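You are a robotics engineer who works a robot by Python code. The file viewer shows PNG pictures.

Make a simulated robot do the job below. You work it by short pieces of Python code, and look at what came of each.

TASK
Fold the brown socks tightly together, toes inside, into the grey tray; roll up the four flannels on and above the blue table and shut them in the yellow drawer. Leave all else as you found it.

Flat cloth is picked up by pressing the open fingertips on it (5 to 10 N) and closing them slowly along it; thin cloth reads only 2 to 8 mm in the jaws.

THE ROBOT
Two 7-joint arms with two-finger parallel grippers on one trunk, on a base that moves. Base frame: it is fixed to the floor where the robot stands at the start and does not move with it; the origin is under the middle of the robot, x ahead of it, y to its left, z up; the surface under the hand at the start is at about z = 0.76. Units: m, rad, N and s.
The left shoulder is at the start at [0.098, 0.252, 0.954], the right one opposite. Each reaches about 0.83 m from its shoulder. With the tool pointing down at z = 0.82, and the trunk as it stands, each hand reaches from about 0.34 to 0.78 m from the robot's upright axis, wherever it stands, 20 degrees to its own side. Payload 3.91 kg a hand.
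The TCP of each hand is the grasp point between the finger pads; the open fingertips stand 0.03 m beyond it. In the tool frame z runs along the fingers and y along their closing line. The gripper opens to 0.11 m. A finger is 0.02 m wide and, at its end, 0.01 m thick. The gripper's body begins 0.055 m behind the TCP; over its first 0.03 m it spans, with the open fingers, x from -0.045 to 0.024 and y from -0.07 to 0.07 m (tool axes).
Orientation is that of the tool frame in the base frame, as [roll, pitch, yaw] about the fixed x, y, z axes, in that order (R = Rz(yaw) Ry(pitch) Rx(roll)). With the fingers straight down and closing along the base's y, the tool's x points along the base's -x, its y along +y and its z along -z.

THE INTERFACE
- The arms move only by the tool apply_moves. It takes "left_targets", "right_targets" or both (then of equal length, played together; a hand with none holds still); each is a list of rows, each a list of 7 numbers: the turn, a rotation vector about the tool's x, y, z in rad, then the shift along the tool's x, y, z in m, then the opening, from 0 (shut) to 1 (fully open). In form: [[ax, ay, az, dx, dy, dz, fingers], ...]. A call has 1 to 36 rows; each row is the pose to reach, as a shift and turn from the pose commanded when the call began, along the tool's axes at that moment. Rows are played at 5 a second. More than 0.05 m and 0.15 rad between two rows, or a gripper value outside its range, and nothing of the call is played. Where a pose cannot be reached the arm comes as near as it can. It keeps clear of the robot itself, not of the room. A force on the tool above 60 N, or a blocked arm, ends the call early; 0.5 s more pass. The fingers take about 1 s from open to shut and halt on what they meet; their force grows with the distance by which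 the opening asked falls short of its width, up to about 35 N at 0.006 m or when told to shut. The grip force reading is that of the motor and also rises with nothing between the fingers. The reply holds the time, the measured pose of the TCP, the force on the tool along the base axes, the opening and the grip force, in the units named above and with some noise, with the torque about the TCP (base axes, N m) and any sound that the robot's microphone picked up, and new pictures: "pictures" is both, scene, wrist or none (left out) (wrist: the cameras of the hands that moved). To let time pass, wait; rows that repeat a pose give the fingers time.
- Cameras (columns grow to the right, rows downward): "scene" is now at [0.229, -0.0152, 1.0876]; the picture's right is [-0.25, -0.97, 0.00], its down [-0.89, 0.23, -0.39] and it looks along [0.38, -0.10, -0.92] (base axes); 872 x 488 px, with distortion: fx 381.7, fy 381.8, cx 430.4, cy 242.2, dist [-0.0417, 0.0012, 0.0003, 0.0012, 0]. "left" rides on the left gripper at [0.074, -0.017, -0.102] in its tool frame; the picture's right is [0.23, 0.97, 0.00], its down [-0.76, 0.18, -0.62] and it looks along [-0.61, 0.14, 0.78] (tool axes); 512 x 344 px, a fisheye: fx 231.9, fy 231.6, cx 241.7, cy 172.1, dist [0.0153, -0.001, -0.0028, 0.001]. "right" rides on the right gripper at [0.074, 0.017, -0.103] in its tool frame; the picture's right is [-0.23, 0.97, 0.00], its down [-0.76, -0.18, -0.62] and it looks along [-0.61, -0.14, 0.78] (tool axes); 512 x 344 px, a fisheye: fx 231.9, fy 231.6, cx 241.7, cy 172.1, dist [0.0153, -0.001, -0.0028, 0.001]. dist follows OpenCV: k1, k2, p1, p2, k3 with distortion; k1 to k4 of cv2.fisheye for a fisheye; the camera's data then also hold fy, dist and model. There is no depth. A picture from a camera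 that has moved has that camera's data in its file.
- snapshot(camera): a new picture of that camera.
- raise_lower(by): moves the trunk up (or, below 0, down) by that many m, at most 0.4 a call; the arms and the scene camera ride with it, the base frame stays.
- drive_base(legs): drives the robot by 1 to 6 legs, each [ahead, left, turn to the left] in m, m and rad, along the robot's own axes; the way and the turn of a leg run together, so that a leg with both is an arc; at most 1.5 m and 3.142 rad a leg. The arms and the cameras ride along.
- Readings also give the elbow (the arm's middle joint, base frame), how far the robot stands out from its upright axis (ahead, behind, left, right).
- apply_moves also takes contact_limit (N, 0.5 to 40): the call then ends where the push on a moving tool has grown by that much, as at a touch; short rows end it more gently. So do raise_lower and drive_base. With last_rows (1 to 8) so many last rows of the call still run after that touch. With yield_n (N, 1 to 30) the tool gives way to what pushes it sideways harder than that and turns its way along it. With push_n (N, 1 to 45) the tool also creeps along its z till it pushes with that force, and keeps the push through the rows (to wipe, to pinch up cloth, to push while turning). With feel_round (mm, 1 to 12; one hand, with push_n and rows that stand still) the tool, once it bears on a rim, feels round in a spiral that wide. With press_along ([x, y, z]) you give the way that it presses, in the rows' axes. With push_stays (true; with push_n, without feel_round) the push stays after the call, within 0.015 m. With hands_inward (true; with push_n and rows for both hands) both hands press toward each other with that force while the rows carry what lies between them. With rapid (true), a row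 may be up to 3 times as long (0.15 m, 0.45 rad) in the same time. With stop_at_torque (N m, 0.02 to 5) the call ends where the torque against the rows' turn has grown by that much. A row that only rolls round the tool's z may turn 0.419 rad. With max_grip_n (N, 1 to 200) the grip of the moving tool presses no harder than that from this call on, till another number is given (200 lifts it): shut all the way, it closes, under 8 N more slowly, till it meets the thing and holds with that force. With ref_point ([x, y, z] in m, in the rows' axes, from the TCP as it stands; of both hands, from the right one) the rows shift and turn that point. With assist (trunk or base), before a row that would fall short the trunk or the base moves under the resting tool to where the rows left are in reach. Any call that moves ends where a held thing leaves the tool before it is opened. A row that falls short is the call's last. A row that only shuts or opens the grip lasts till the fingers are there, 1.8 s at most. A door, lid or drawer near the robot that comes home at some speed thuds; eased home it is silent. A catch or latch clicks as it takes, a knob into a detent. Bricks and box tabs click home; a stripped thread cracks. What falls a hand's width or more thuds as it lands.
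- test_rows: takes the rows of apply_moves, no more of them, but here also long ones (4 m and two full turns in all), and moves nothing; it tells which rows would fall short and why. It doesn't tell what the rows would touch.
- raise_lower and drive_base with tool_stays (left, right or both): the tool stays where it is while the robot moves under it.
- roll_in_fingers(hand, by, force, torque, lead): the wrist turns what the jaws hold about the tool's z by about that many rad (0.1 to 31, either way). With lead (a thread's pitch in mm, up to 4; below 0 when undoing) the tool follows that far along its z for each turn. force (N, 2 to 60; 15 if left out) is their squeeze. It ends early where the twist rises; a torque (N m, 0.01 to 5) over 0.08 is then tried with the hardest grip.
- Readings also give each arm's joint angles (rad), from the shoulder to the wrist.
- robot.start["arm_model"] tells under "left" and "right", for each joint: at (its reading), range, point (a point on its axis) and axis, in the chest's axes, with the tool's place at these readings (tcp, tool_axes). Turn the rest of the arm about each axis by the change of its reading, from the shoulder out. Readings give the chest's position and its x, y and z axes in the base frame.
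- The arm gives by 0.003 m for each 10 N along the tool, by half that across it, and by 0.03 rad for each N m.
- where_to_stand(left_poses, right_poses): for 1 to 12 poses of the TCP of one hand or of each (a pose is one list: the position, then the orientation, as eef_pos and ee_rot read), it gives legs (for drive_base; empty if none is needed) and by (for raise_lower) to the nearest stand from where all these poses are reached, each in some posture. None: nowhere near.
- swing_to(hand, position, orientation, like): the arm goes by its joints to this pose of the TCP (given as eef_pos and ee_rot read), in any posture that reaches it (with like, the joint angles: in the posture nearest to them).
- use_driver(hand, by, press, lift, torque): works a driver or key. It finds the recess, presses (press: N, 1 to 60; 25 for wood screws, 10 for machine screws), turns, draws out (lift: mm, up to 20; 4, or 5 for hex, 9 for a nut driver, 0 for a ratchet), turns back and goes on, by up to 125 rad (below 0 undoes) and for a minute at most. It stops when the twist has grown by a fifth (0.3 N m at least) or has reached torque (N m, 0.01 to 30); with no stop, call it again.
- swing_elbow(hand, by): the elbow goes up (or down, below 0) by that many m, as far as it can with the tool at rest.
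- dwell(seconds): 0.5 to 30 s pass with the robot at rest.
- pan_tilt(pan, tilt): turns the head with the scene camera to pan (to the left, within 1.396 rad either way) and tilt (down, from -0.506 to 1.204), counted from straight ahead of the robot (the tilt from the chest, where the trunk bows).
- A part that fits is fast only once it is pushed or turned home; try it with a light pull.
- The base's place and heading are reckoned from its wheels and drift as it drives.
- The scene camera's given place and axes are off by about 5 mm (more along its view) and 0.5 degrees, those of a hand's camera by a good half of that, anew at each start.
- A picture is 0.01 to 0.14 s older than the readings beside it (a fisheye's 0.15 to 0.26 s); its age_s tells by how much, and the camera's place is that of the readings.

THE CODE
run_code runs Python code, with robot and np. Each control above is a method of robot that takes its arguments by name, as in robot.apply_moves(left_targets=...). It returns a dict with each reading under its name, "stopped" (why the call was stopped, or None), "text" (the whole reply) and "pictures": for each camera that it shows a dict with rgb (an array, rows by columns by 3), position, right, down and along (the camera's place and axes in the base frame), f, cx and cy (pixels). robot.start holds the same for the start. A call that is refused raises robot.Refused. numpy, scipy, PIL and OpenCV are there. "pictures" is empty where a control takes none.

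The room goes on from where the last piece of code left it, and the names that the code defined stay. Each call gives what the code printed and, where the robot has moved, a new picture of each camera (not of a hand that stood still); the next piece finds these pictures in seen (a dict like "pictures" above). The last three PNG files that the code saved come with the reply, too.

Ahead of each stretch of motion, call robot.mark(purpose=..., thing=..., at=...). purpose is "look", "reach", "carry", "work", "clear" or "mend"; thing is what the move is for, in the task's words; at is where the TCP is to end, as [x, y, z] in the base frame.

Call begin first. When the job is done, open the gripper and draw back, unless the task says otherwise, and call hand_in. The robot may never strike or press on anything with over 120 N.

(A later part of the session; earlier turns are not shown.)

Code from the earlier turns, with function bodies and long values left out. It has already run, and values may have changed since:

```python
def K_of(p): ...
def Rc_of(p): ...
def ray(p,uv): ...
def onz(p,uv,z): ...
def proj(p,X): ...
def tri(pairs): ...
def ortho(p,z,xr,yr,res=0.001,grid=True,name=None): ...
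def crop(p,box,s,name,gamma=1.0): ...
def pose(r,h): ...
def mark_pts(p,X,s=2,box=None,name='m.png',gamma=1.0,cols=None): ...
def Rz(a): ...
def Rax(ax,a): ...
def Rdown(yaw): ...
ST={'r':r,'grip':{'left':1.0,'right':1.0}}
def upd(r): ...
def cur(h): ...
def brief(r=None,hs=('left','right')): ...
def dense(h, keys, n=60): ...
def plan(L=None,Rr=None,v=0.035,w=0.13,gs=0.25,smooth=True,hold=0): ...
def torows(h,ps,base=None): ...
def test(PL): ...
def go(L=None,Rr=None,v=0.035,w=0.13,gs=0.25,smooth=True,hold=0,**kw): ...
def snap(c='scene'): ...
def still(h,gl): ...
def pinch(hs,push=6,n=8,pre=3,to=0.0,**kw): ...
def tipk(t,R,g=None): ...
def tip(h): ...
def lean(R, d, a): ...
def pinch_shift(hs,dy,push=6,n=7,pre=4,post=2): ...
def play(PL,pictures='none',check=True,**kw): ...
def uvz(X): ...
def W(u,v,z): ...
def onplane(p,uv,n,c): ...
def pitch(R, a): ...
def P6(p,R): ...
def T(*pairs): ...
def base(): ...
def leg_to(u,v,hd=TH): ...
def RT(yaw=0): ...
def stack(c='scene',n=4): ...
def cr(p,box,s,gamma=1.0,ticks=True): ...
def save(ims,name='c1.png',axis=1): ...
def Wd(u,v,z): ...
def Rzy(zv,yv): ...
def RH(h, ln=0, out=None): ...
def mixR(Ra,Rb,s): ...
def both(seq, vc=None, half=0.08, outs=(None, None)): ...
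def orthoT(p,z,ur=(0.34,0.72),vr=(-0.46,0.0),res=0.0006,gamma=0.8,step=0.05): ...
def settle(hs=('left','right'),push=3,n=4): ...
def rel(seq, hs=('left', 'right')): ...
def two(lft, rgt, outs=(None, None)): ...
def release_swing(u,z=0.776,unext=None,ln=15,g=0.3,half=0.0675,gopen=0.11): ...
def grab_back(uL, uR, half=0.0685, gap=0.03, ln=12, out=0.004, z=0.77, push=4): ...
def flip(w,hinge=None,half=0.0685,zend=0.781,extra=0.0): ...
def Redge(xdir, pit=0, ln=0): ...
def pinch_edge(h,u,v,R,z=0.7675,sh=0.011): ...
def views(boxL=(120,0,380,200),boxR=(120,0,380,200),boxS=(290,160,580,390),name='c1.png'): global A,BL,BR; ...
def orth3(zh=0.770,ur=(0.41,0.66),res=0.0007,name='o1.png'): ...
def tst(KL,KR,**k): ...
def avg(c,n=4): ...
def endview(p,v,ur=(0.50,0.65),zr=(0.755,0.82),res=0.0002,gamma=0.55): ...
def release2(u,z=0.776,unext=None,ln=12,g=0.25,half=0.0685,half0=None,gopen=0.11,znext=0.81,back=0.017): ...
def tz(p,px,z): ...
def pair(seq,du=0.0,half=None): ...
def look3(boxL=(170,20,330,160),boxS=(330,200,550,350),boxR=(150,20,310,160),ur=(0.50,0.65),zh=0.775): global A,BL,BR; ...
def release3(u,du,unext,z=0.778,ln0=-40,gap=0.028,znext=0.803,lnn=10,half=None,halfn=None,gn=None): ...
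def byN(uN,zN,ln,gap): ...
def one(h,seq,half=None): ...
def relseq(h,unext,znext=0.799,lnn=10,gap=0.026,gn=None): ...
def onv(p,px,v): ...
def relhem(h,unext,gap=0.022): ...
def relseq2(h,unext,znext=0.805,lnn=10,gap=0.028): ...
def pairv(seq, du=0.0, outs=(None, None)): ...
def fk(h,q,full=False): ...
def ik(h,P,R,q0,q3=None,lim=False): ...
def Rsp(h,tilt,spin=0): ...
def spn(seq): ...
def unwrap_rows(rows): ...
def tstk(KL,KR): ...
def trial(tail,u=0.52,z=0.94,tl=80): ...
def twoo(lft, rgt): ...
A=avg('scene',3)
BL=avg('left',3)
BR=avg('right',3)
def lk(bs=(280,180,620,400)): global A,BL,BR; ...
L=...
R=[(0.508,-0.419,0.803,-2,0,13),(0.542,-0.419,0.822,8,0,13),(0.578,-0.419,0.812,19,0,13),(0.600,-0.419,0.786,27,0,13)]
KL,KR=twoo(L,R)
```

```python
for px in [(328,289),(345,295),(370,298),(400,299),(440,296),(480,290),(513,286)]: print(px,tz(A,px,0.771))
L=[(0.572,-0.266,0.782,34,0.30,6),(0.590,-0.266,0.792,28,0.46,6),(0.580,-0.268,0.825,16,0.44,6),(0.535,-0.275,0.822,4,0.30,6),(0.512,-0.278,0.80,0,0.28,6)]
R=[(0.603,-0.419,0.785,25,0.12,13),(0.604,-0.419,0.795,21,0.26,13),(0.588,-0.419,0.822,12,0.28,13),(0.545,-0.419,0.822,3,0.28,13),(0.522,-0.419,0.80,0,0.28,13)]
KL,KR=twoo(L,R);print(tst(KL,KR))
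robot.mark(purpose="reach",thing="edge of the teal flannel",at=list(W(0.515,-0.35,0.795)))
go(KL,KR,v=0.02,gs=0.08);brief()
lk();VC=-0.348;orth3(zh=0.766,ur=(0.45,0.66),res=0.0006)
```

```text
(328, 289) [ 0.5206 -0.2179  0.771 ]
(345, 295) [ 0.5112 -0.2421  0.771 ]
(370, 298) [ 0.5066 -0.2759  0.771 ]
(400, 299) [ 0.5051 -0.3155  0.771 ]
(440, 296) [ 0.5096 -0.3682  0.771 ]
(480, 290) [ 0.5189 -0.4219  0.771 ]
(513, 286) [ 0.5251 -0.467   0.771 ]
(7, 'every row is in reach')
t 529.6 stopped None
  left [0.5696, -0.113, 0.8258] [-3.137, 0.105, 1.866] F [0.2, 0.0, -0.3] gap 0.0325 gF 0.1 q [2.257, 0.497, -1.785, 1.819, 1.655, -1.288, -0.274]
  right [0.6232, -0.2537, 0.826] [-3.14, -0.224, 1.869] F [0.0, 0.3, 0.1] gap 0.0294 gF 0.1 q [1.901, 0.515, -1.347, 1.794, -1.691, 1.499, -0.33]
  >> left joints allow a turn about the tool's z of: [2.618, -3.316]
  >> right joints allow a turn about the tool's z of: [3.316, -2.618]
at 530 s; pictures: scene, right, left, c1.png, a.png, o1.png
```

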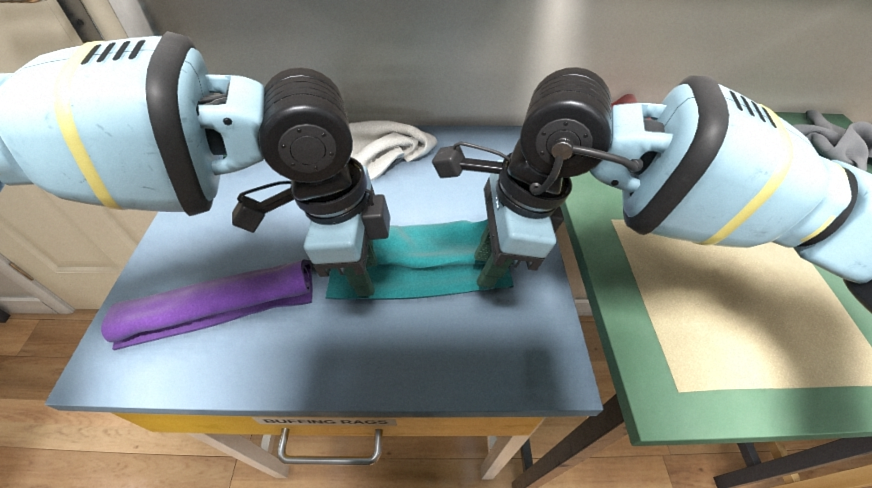

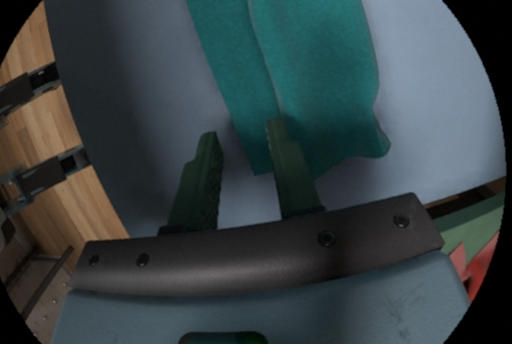

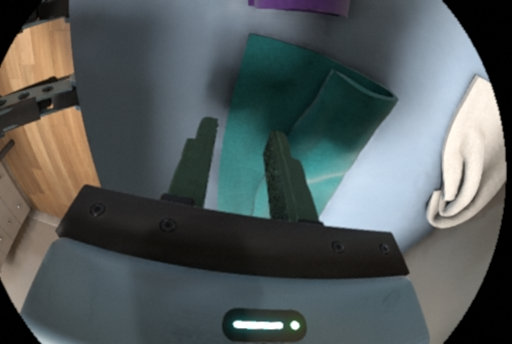

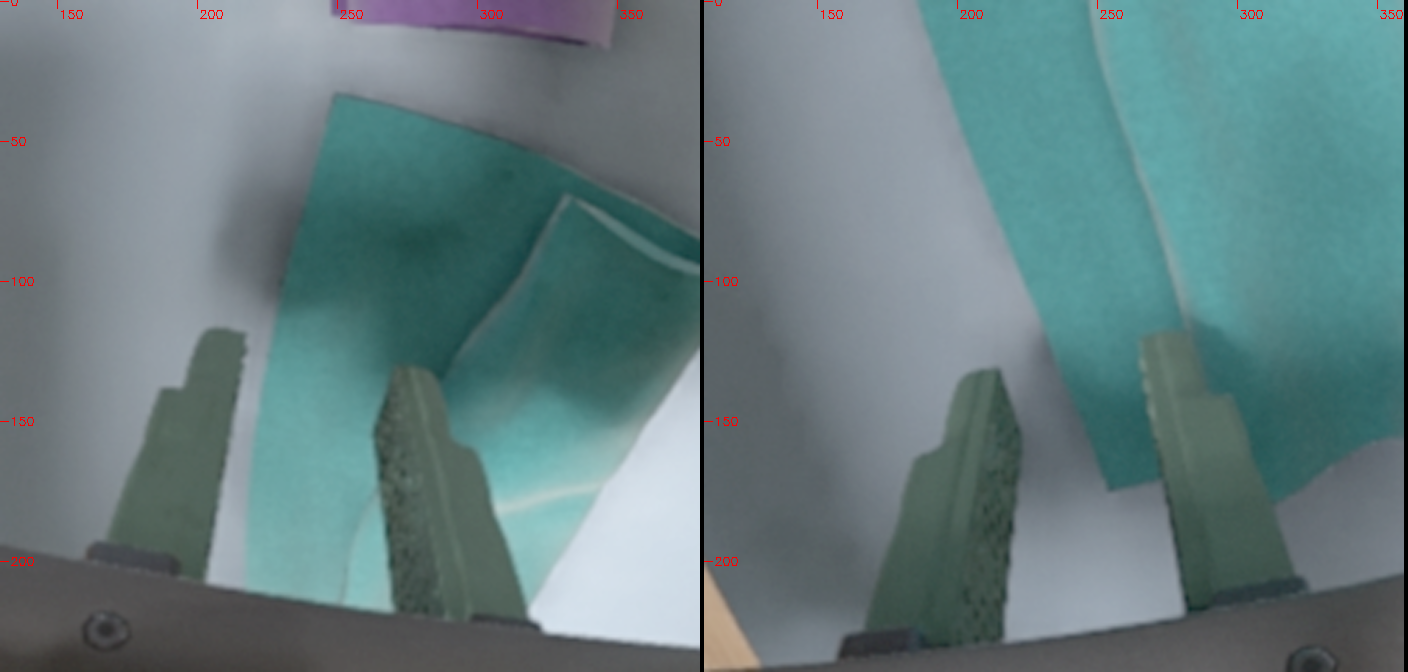

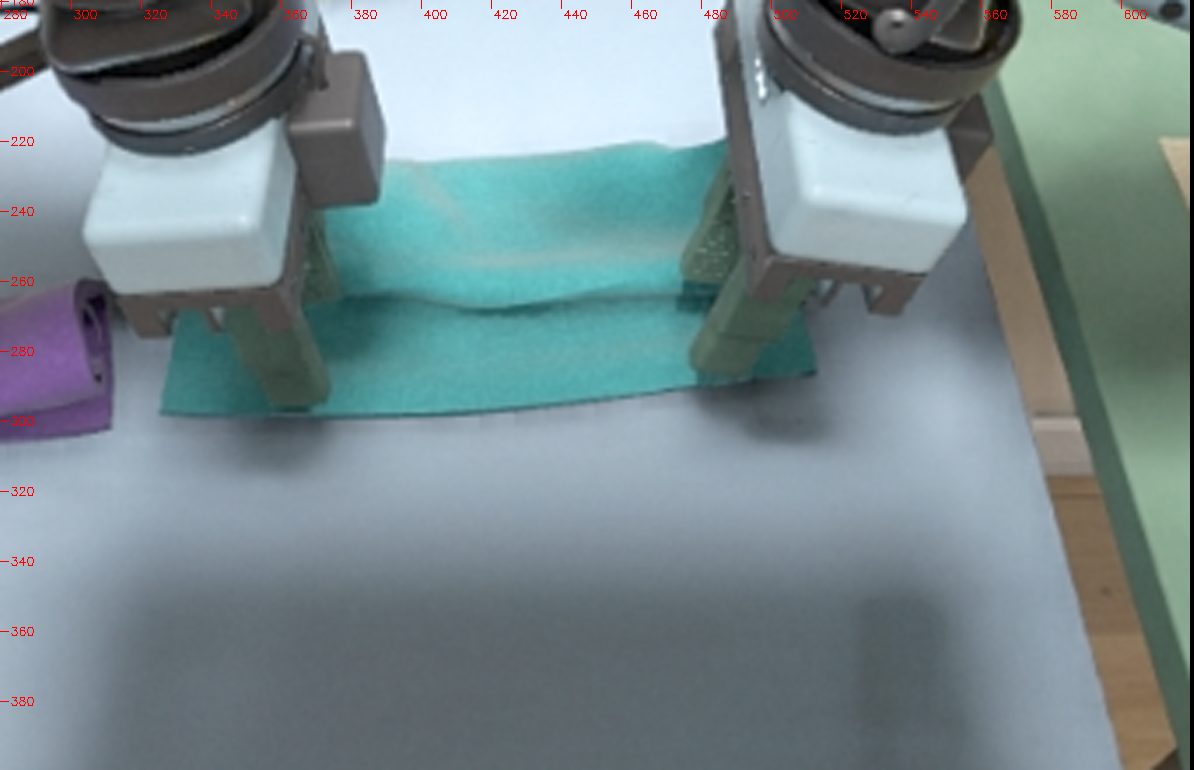

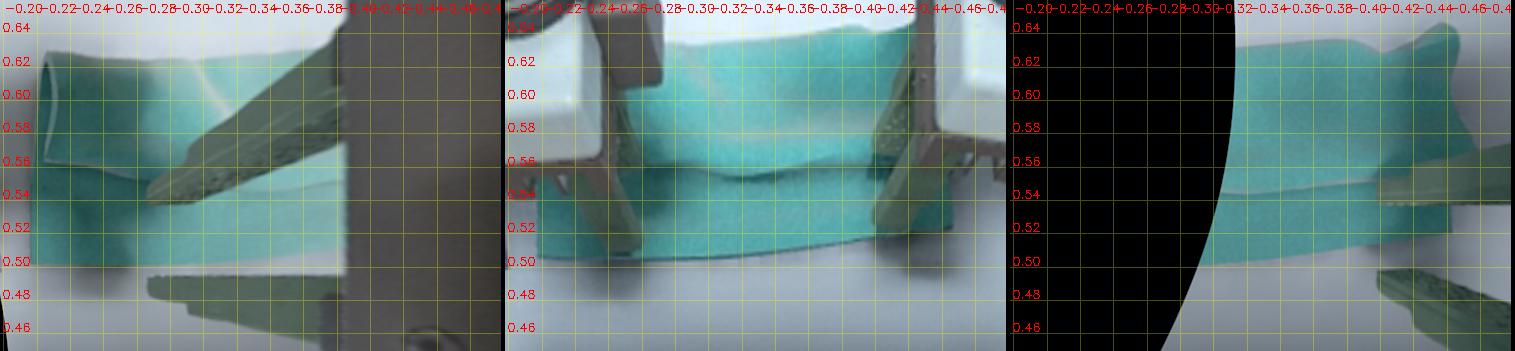

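```python
hf=0.076
KL,KR=two([(0.509,-0.261,0.782,0,0.275),(0.5085,-0.261,0.7675,0,0.275)],[(0.521,-0.413,0.782,0,0.275),(0.521,-0.413,0.7683,0,0.275)])
robot.mark(purpose="reach",thing="edge of the teal flannel",at=list(W(0.515,-0.337,0.793)))
go(KL,KR,v=0.014)
r=pinch_shift(['left','right'],0.010,push=4);brief();print(uvz(tip('left')),uvz(tip('right')))
lk()
```

```text
t 533.6 stopped None
  left [0.5713, -0.0962, 0.7923] [-3.14, 0.11, 1.866] F [-0.8, -1.1, 4.6] gap 0.0039 gF 21.9 q [2.189, 0.527, -1.81, 1.798, 1.588, -1.243, -0.312]
  right [0.6297, -0.2446, 0.7925] [3.138, -0.234, 1.871] F [-0.7, 0.7, 3.9] gap 0.0028 gF 16.5 q [1.859, 0.492, -1.393, 1.733, -1.738, 1.428, -0.37]
  >> left joints allow a turn about the tool's z of: [2.618, -3.316]
  >> right joints allow a turn about the tool's z of: [3.665, -2.618]
[ 0.5182 -0.2619  0.7665] [ 0.5307 -0.412   0.7672]
at 534 s; pictures: scene, right, left, c1.png, a.png
```

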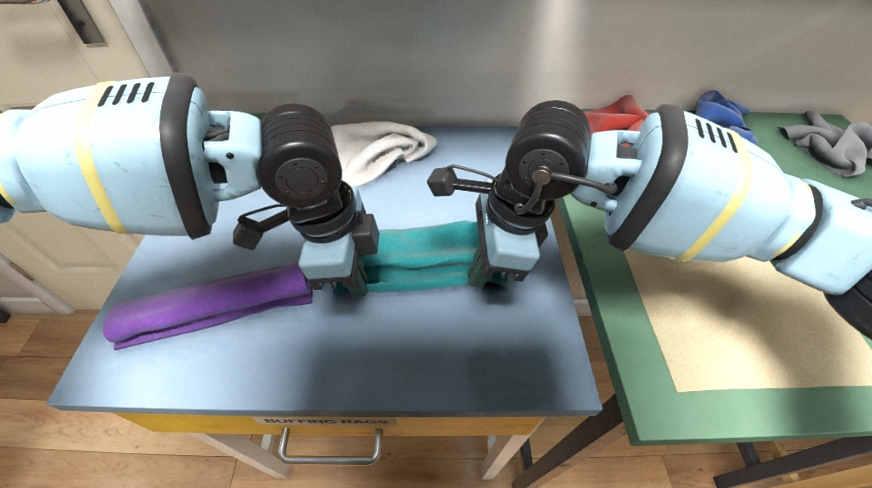

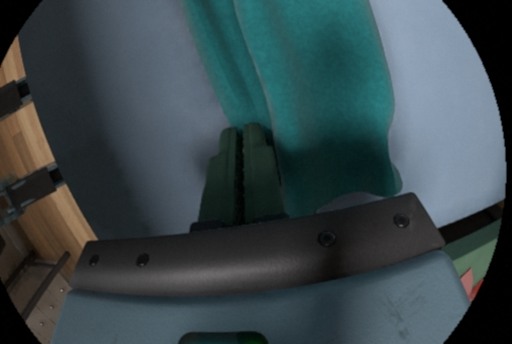

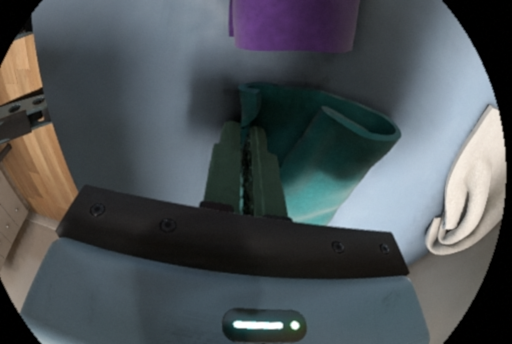

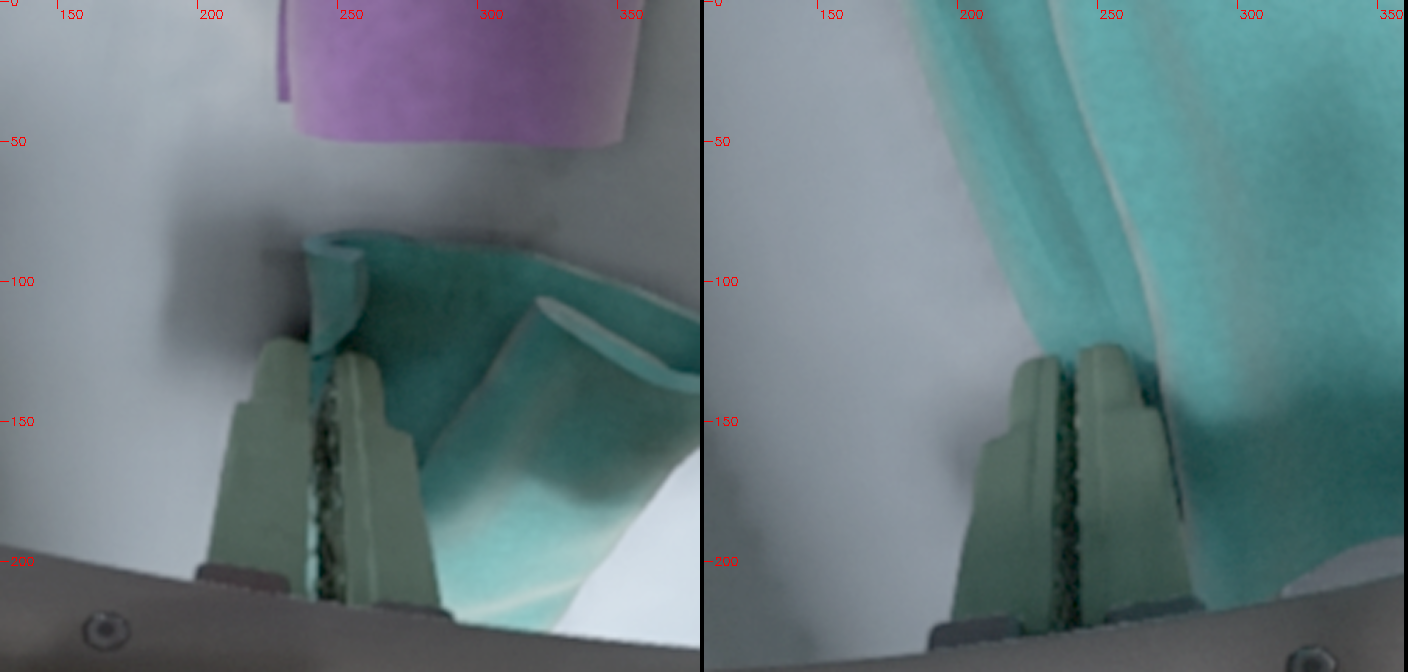

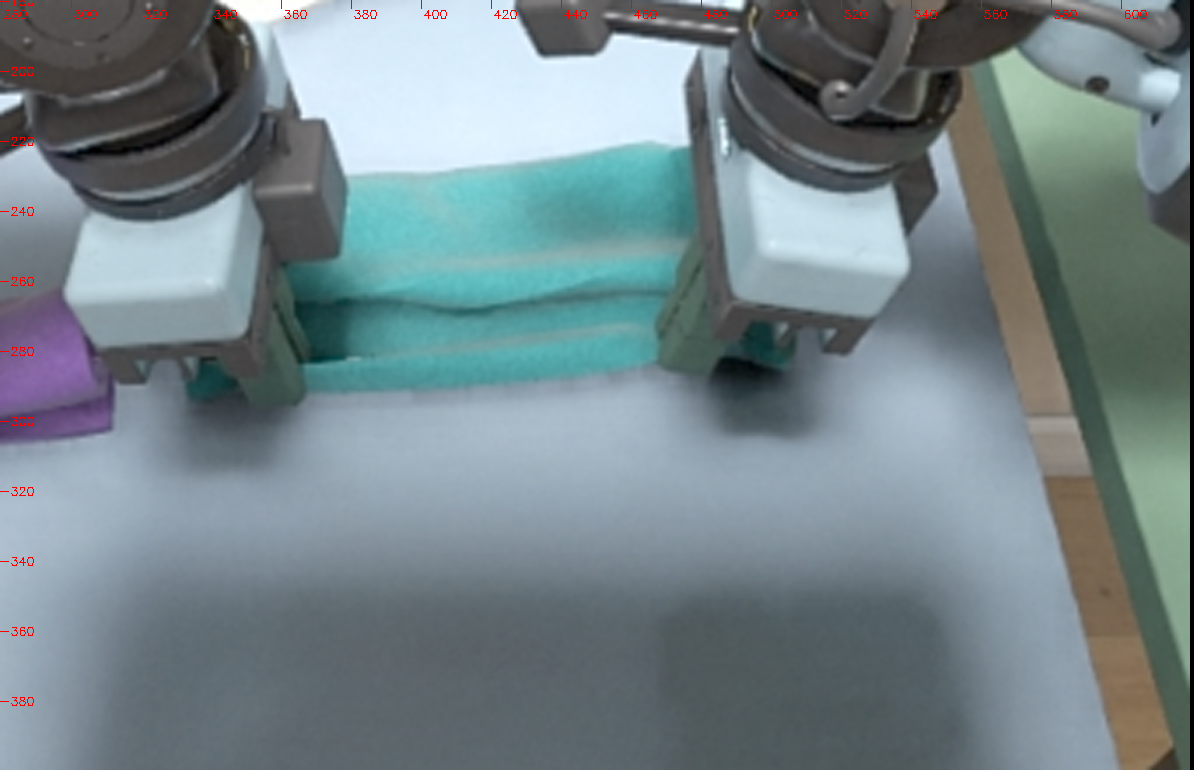

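```python
hf=0.076;VC=-0.345
seq=[(0.52,-0.338,0.82,0,0),(0.49,-0.342,0.92,0,0),(0.42,VC,0.99,0,0),(0.35,VC,0.992,0,0),(0.305,VC,0.975,2,0),(0.305,VC,0.962,3,0)]
KL,KR=pairv(seq);print(tst(KL,KR))
robot.mark(purpose="work",thing="teal flannel",at=list(W(0.305,VC,0.988)))
go(KL,KR,v=0.028);brief()
lk((200,200,680,488))
```

```text
(13, 'every row is in reach')
t 537.3 stopped None
  left [0.3707, -0.1664, 0.9849] [-3.093, 0.097, 1.874] F [0.1, 0.0, 0.1] gap 0.0039 gF 22.2 q [2.621, 0.586, -1.504, 2.395, 2.1, -1.398, 0.236]
  right [0.4182, -0.3167, 0.986] [-3.084, -0.22, 1.848] F [-0.1, 0.1, -0.3] gap 0.0025 gF 16.1 q [2.204, 0.515, -1.115, 2.4, -1.203, 1.628, 0.387]
  >> left joints allow a turn about the tool's z of: [3.491, -0.349]
  >> right joints allow a turn about the tool's z of: [2.967, -0.873]
at 538 s; pictures: scene, right, left, c1.png, a.png
```

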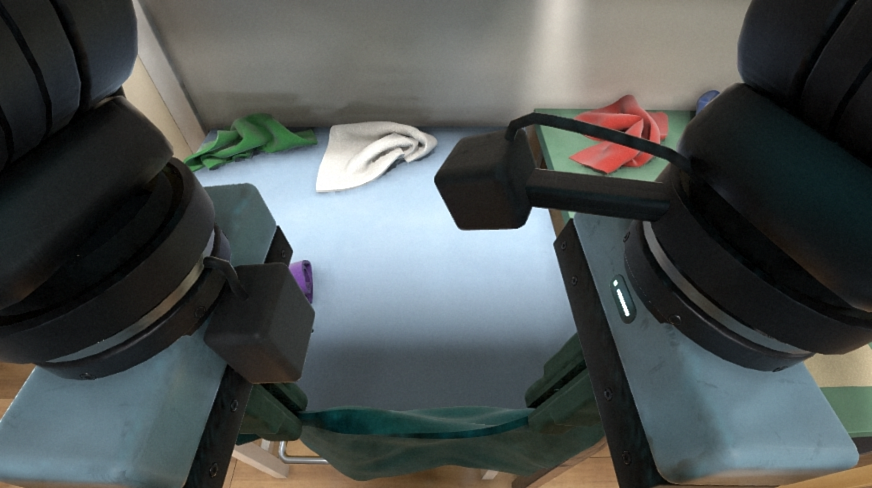

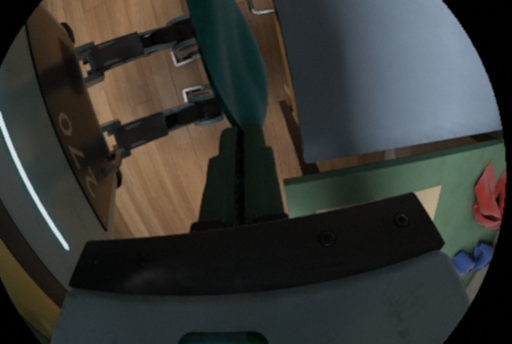

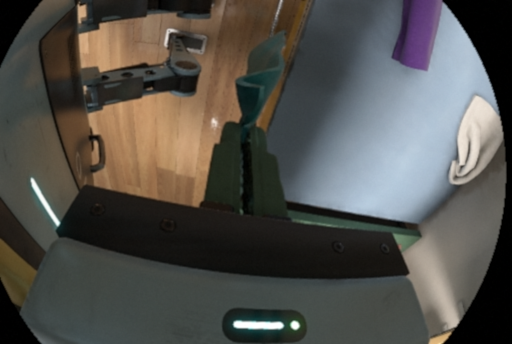

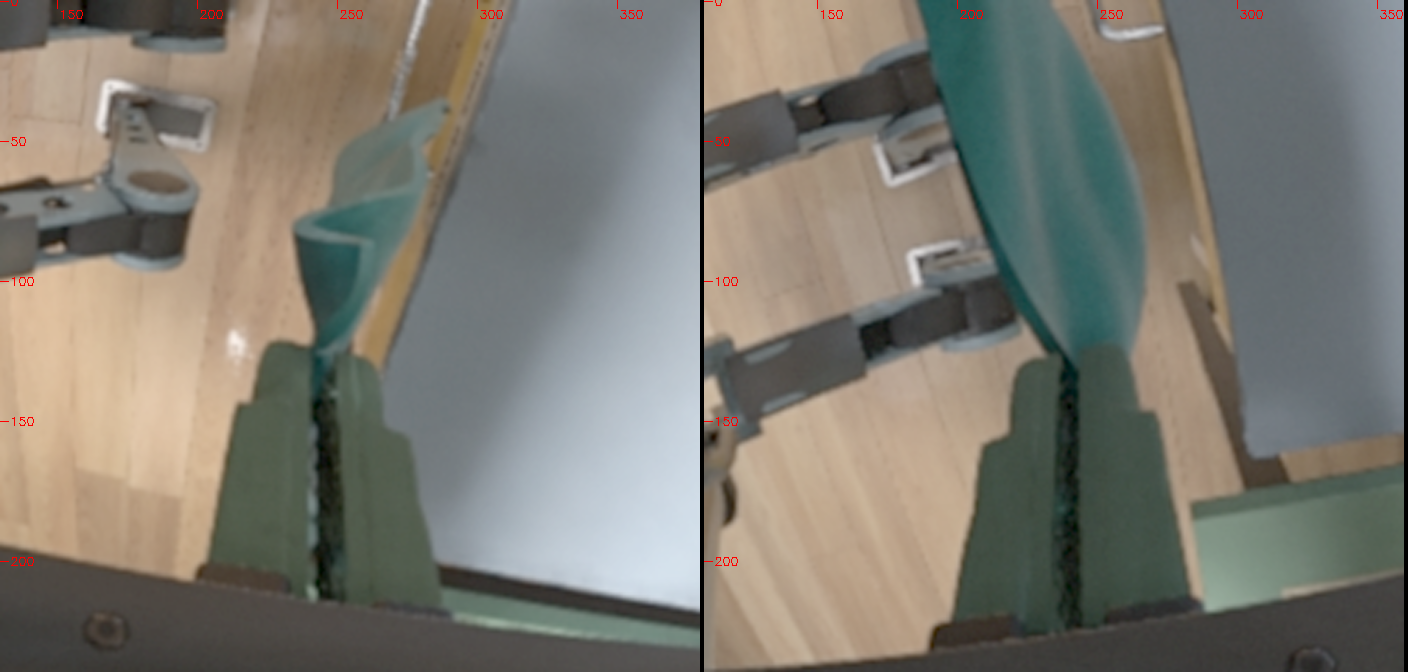

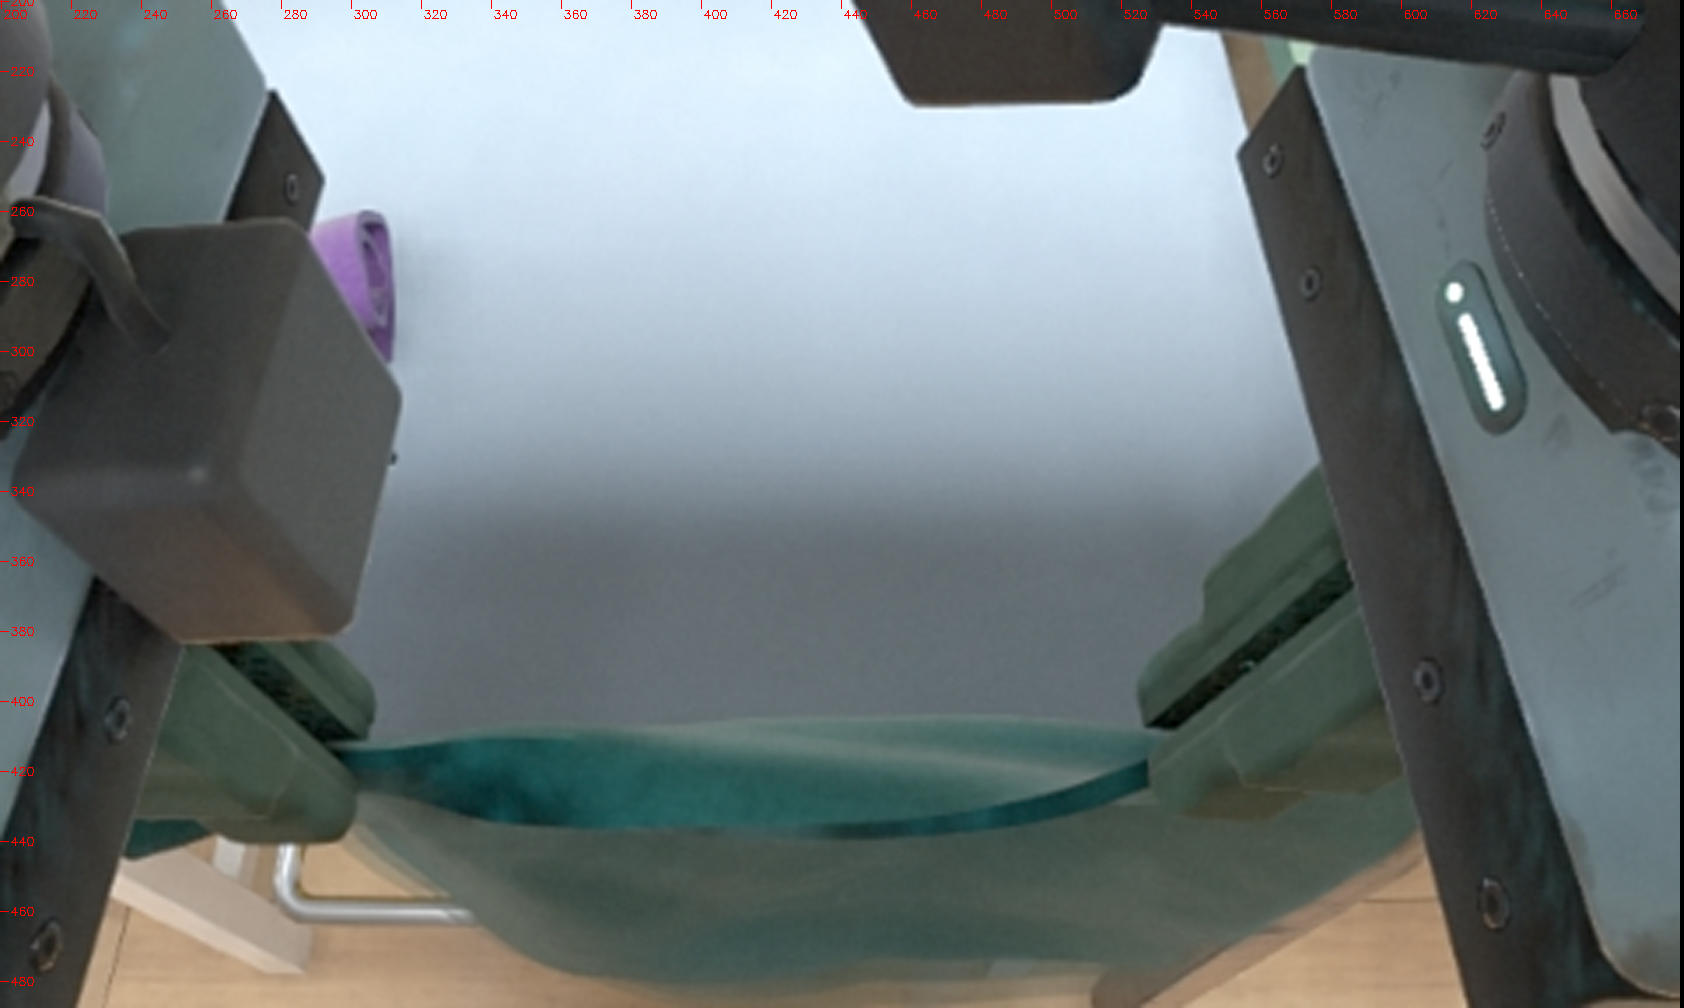

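```python
seq=[(0.36,VC,0.960,0,0),(0.44,VC,0.960,-4,0),(0.52,VC,0.963,-8,0),(0.585,VC,0.966,-12,0)]
KL,KR=pairv(seq);print(tst(KL,KR))
robot.mark(purpose="work",thing="teal flannel",at=list(W(0.58,VC,0.99)))
go(KL,KR,v=0.022);brief()
lk((260,60,620,340))
```

```text
(9, 'every row is in reach')
t 543.8 stopped None
  left [0.6322, -0.0853, 0.9911] [2.932, 0.107, 1.845] F [0.1, 0.0, -0.1] gap 0.0039 gF 21.6 q [2.48, 0.478, -1.623, 1.635, 1.721, -1.468, -0.419]
  right [0.6796, -0.2373, 0.9911] [2.93, -0.225, 1.918] F [-0.5, 0.6, -0.4] gap 0.0025 gF 15.9 q [2.178, 0.449, -1.222, 1.635, -1.625, 1.639, -0.419]
  >> left joints allow a turn about the tool's z of: [2.443, -3.665]
  >> right joints allow a turn about the tool's z of: [3.316, -2.443]
at 544 s; pictures: scene, right, left, c1.png, a.png
```

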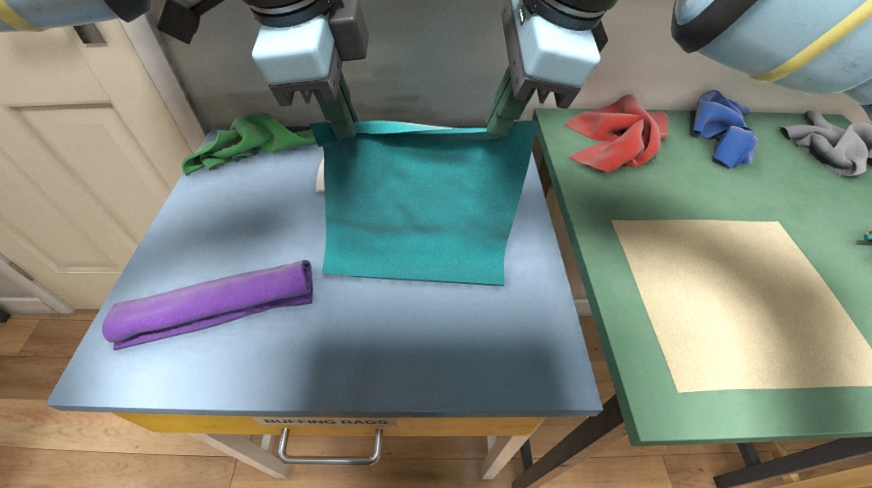

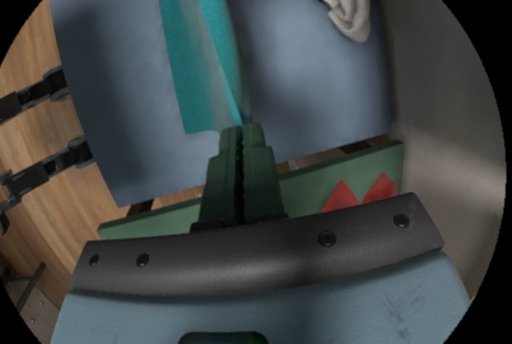

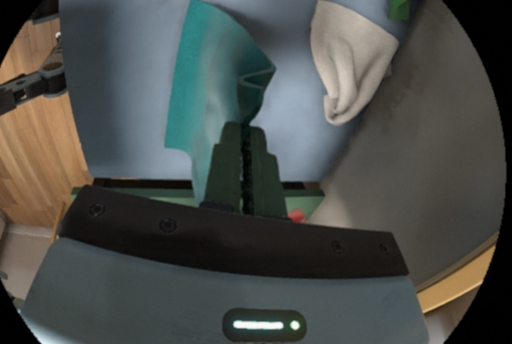

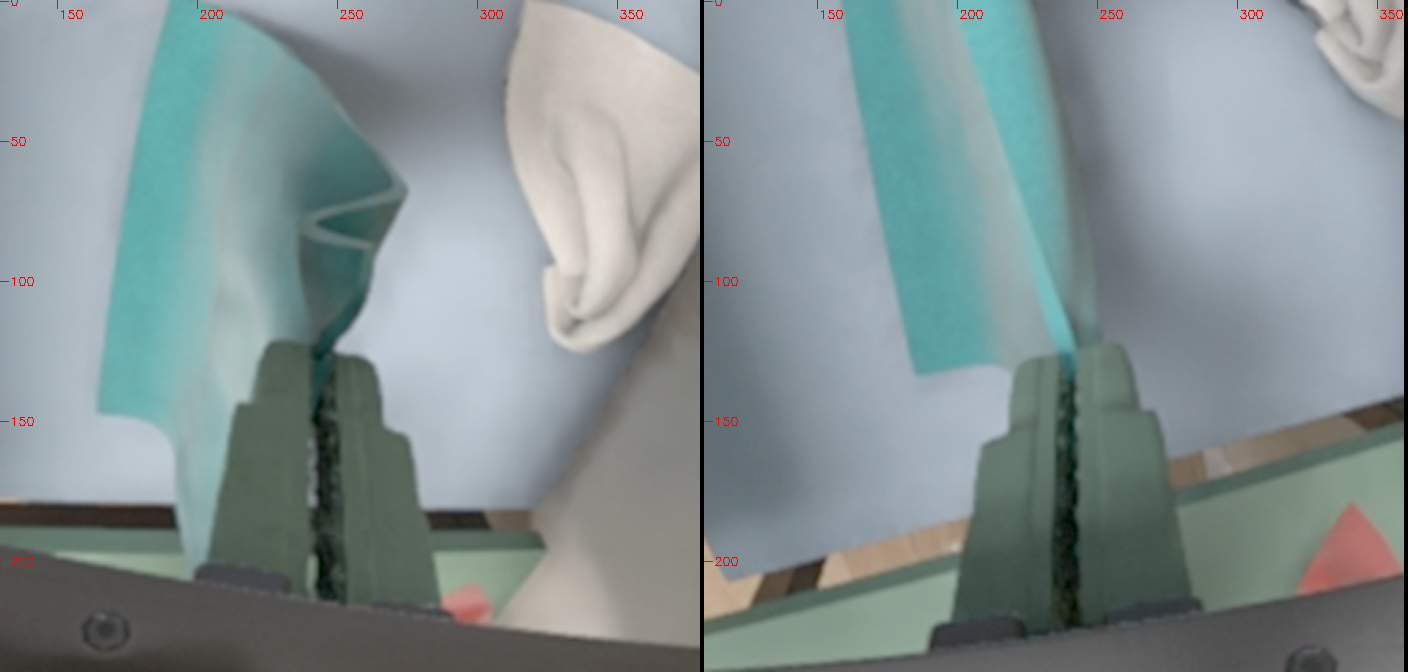

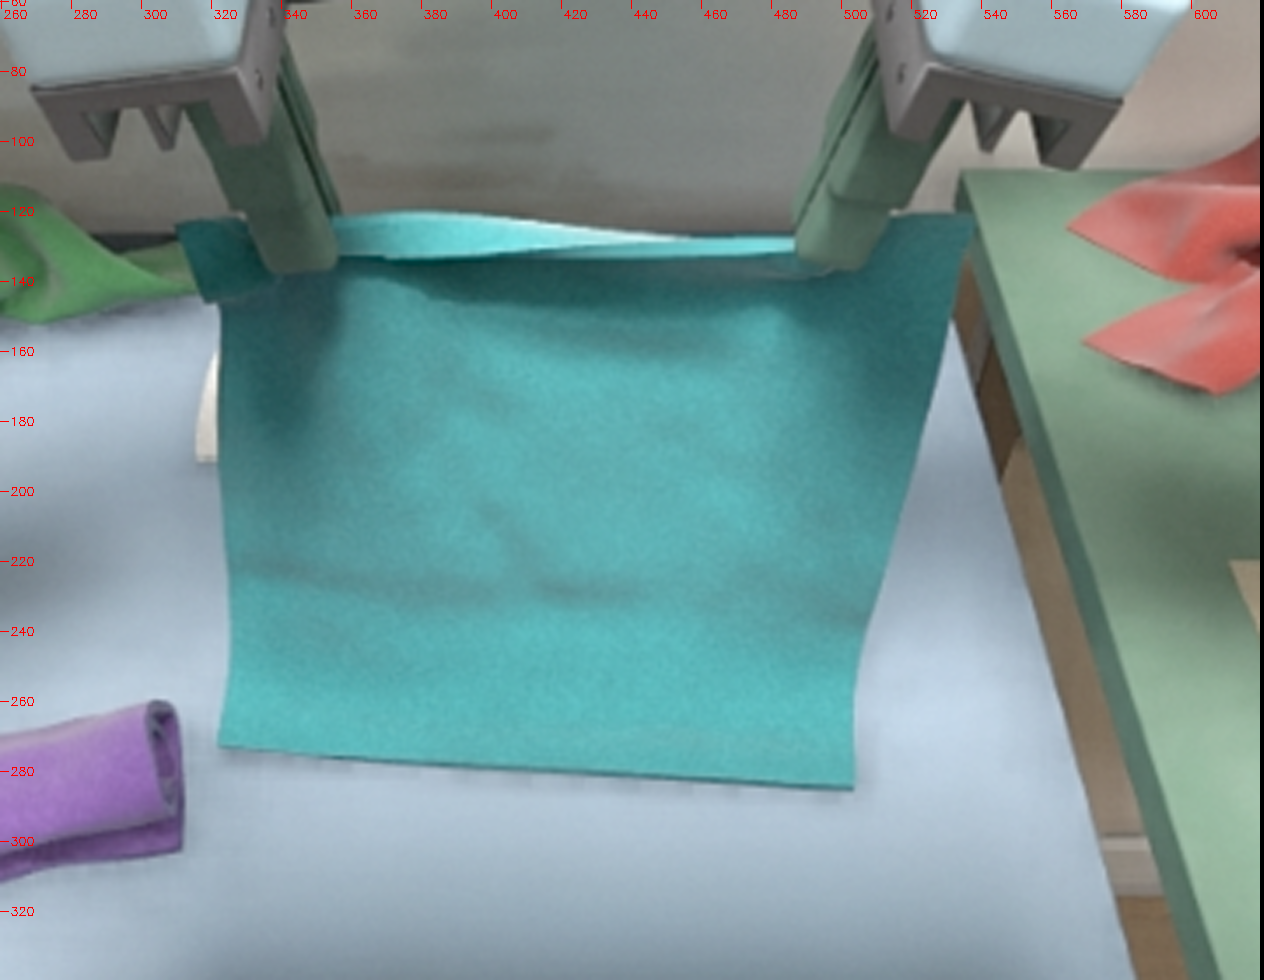

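```python
print(tz(A,(322,273),0.771),tz(A,(503,285),0.771),tz(BR,(185,133),0.765),tz(BL,(165,147),0.765))
L=[(0.55,VC+hf,0.948,-11,0),(0.505,VC+hf,0.925,-9,0),(0.475,VC+hf,0.90,-6,0)]
R=[(0.548,VC-hf,0.960,-11,0),(0.499,VC-hf,0.935,-9,0),(0.467,VC-hf,0.908,-6,0)]
KL,KR=two(L,R)
robot.mark(purpose="work",thing="teal flannel",at=list(W(0.40,VC,0.80)))
go(KL,KR,v=0.016);brief()
lk((260,120,620,400))
```

```text
[ 0.5468 -0.205   0.771 ] [ 0.5267 -0.4536  0.771 ] [ 0.5219 -0.4463  0.765 ] [ 0.5258 -0.4487  0.765 ]
t 546.6 stopped None
  left [0.5292, -0.1165, 0.9256] [3.033, 0.106, 1.857] F [0.6, -0.6, 0.1] gap 0.0039 gF 21.8 q [2.431, 0.583, -1.672, 2.042, 1.71, -1.396, -0.122]
  right [0.5682, -0.2727, 0.9327] [3.033, -0.224, 1.892] F [-0.1, 0.9, -0.4] gap 0.0025 gF 16.1 q [2.072, 0.565, -1.25, 2.07, -1.583, 1.614, -0.094]
  >> left joints allow a turn about the tool's z of: [2.793, -3.142]
  >> right joints allow a turn about the tool's z of: [2.967, -2.793]
at 547 s; pictures: scene, right, left, c1.png, a.png
```

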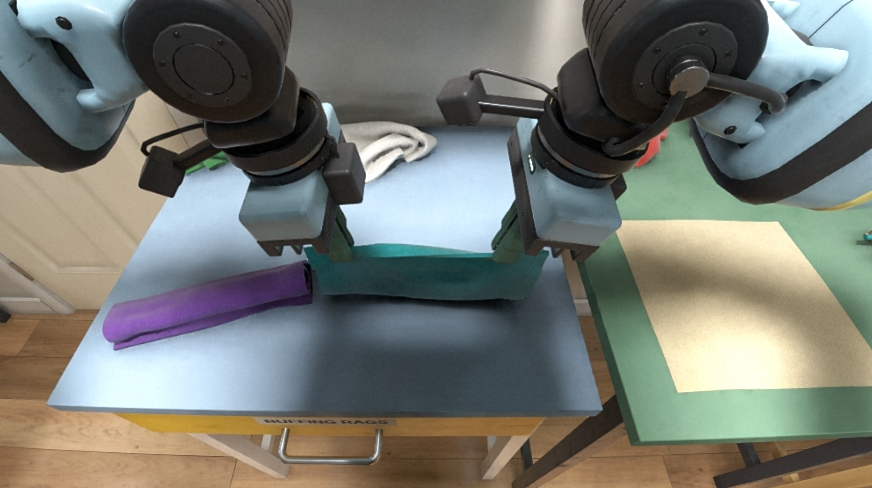

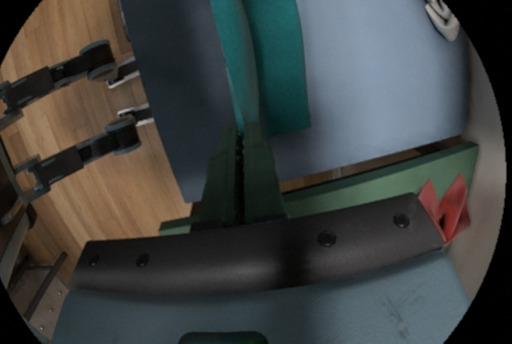

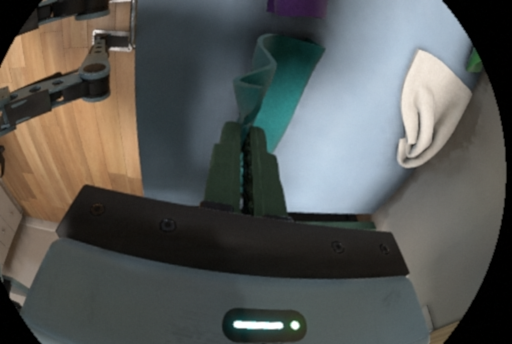

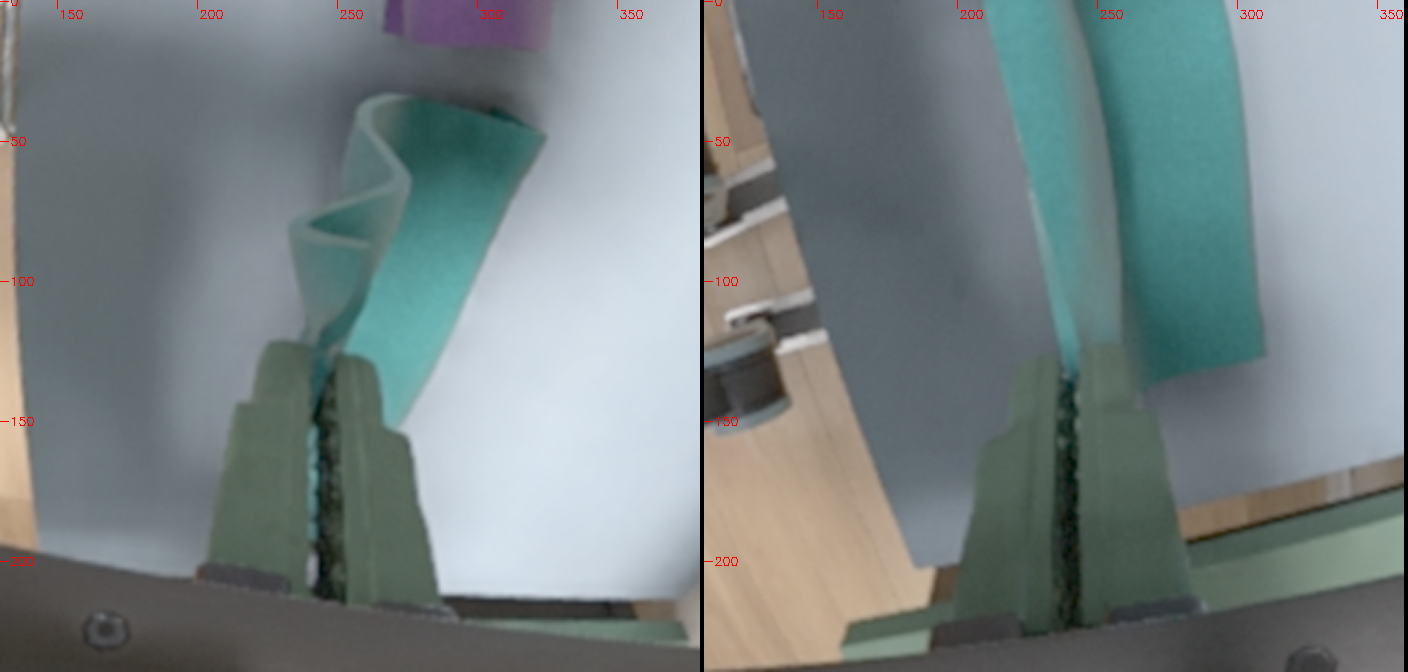

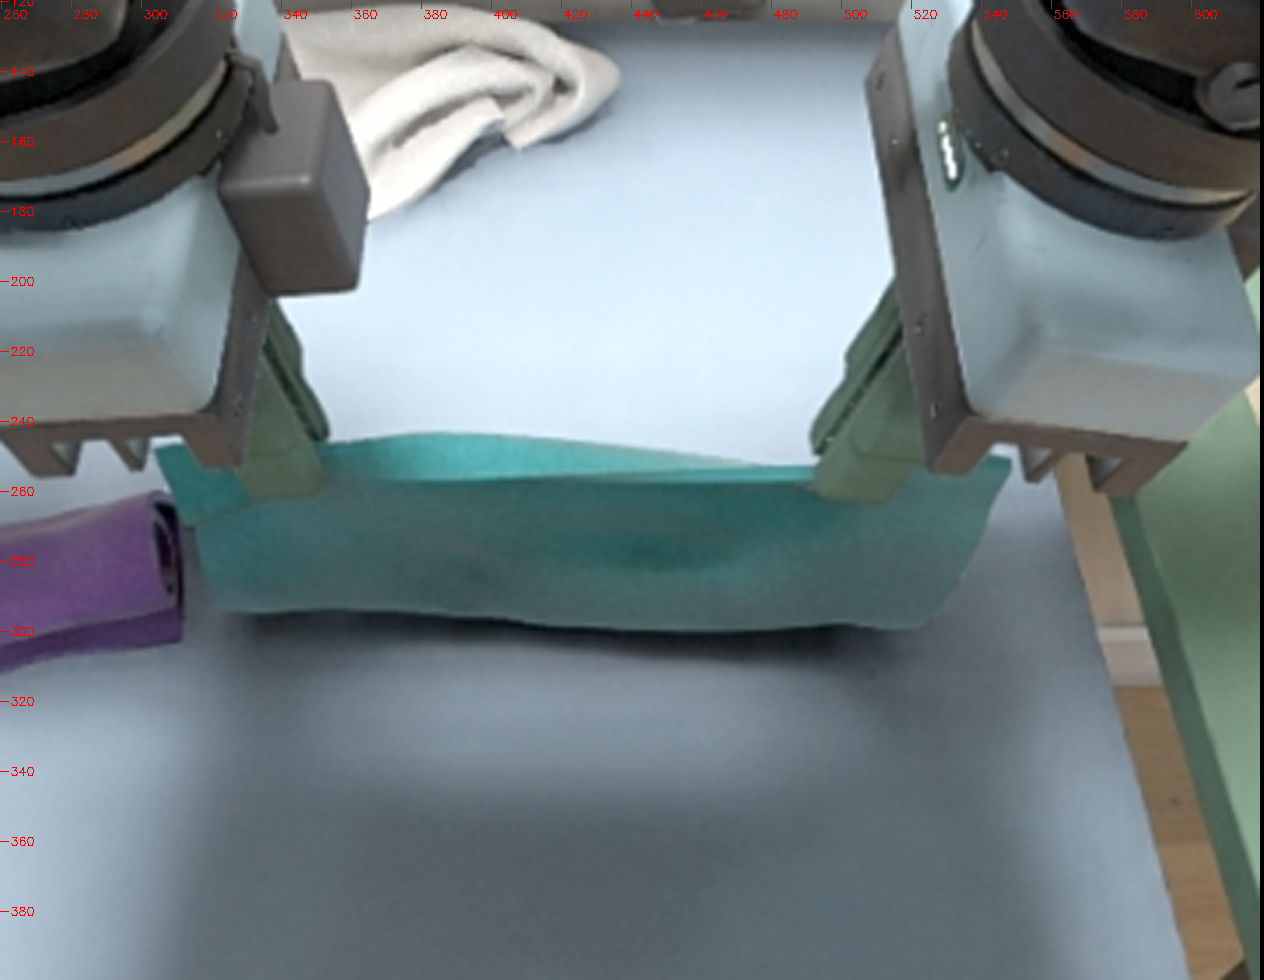

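```python
print(tz(BL,(324,48),0.772),tz(BL,(305,38),0.765),tz(BL,(272,152),0.772),tz(BR,(309,126),0.772),tz(BR,(298,20),0.772))
BL=avg('left',6);BR=avg('right',6)
save([cr(BL,(240,15,340,85),9,0.5),cr(BR,(250,95,330,165),9,0.5)],'c1.png')
orth3(zh=0.770,ur=(0.45,0.66),res=0.0006)
```

```text
[ 0.5685 -0.2177  0.772 ] [ 0.5458 -0.2146  0.765 ] [ 0.5566 -0.3775  0.772 ] [ 0.5523 -0.4635  0.772 ] [ 0.5621 -0.3299  0.772 ]
at 547 s; pictures: c1.png, o1.png
```

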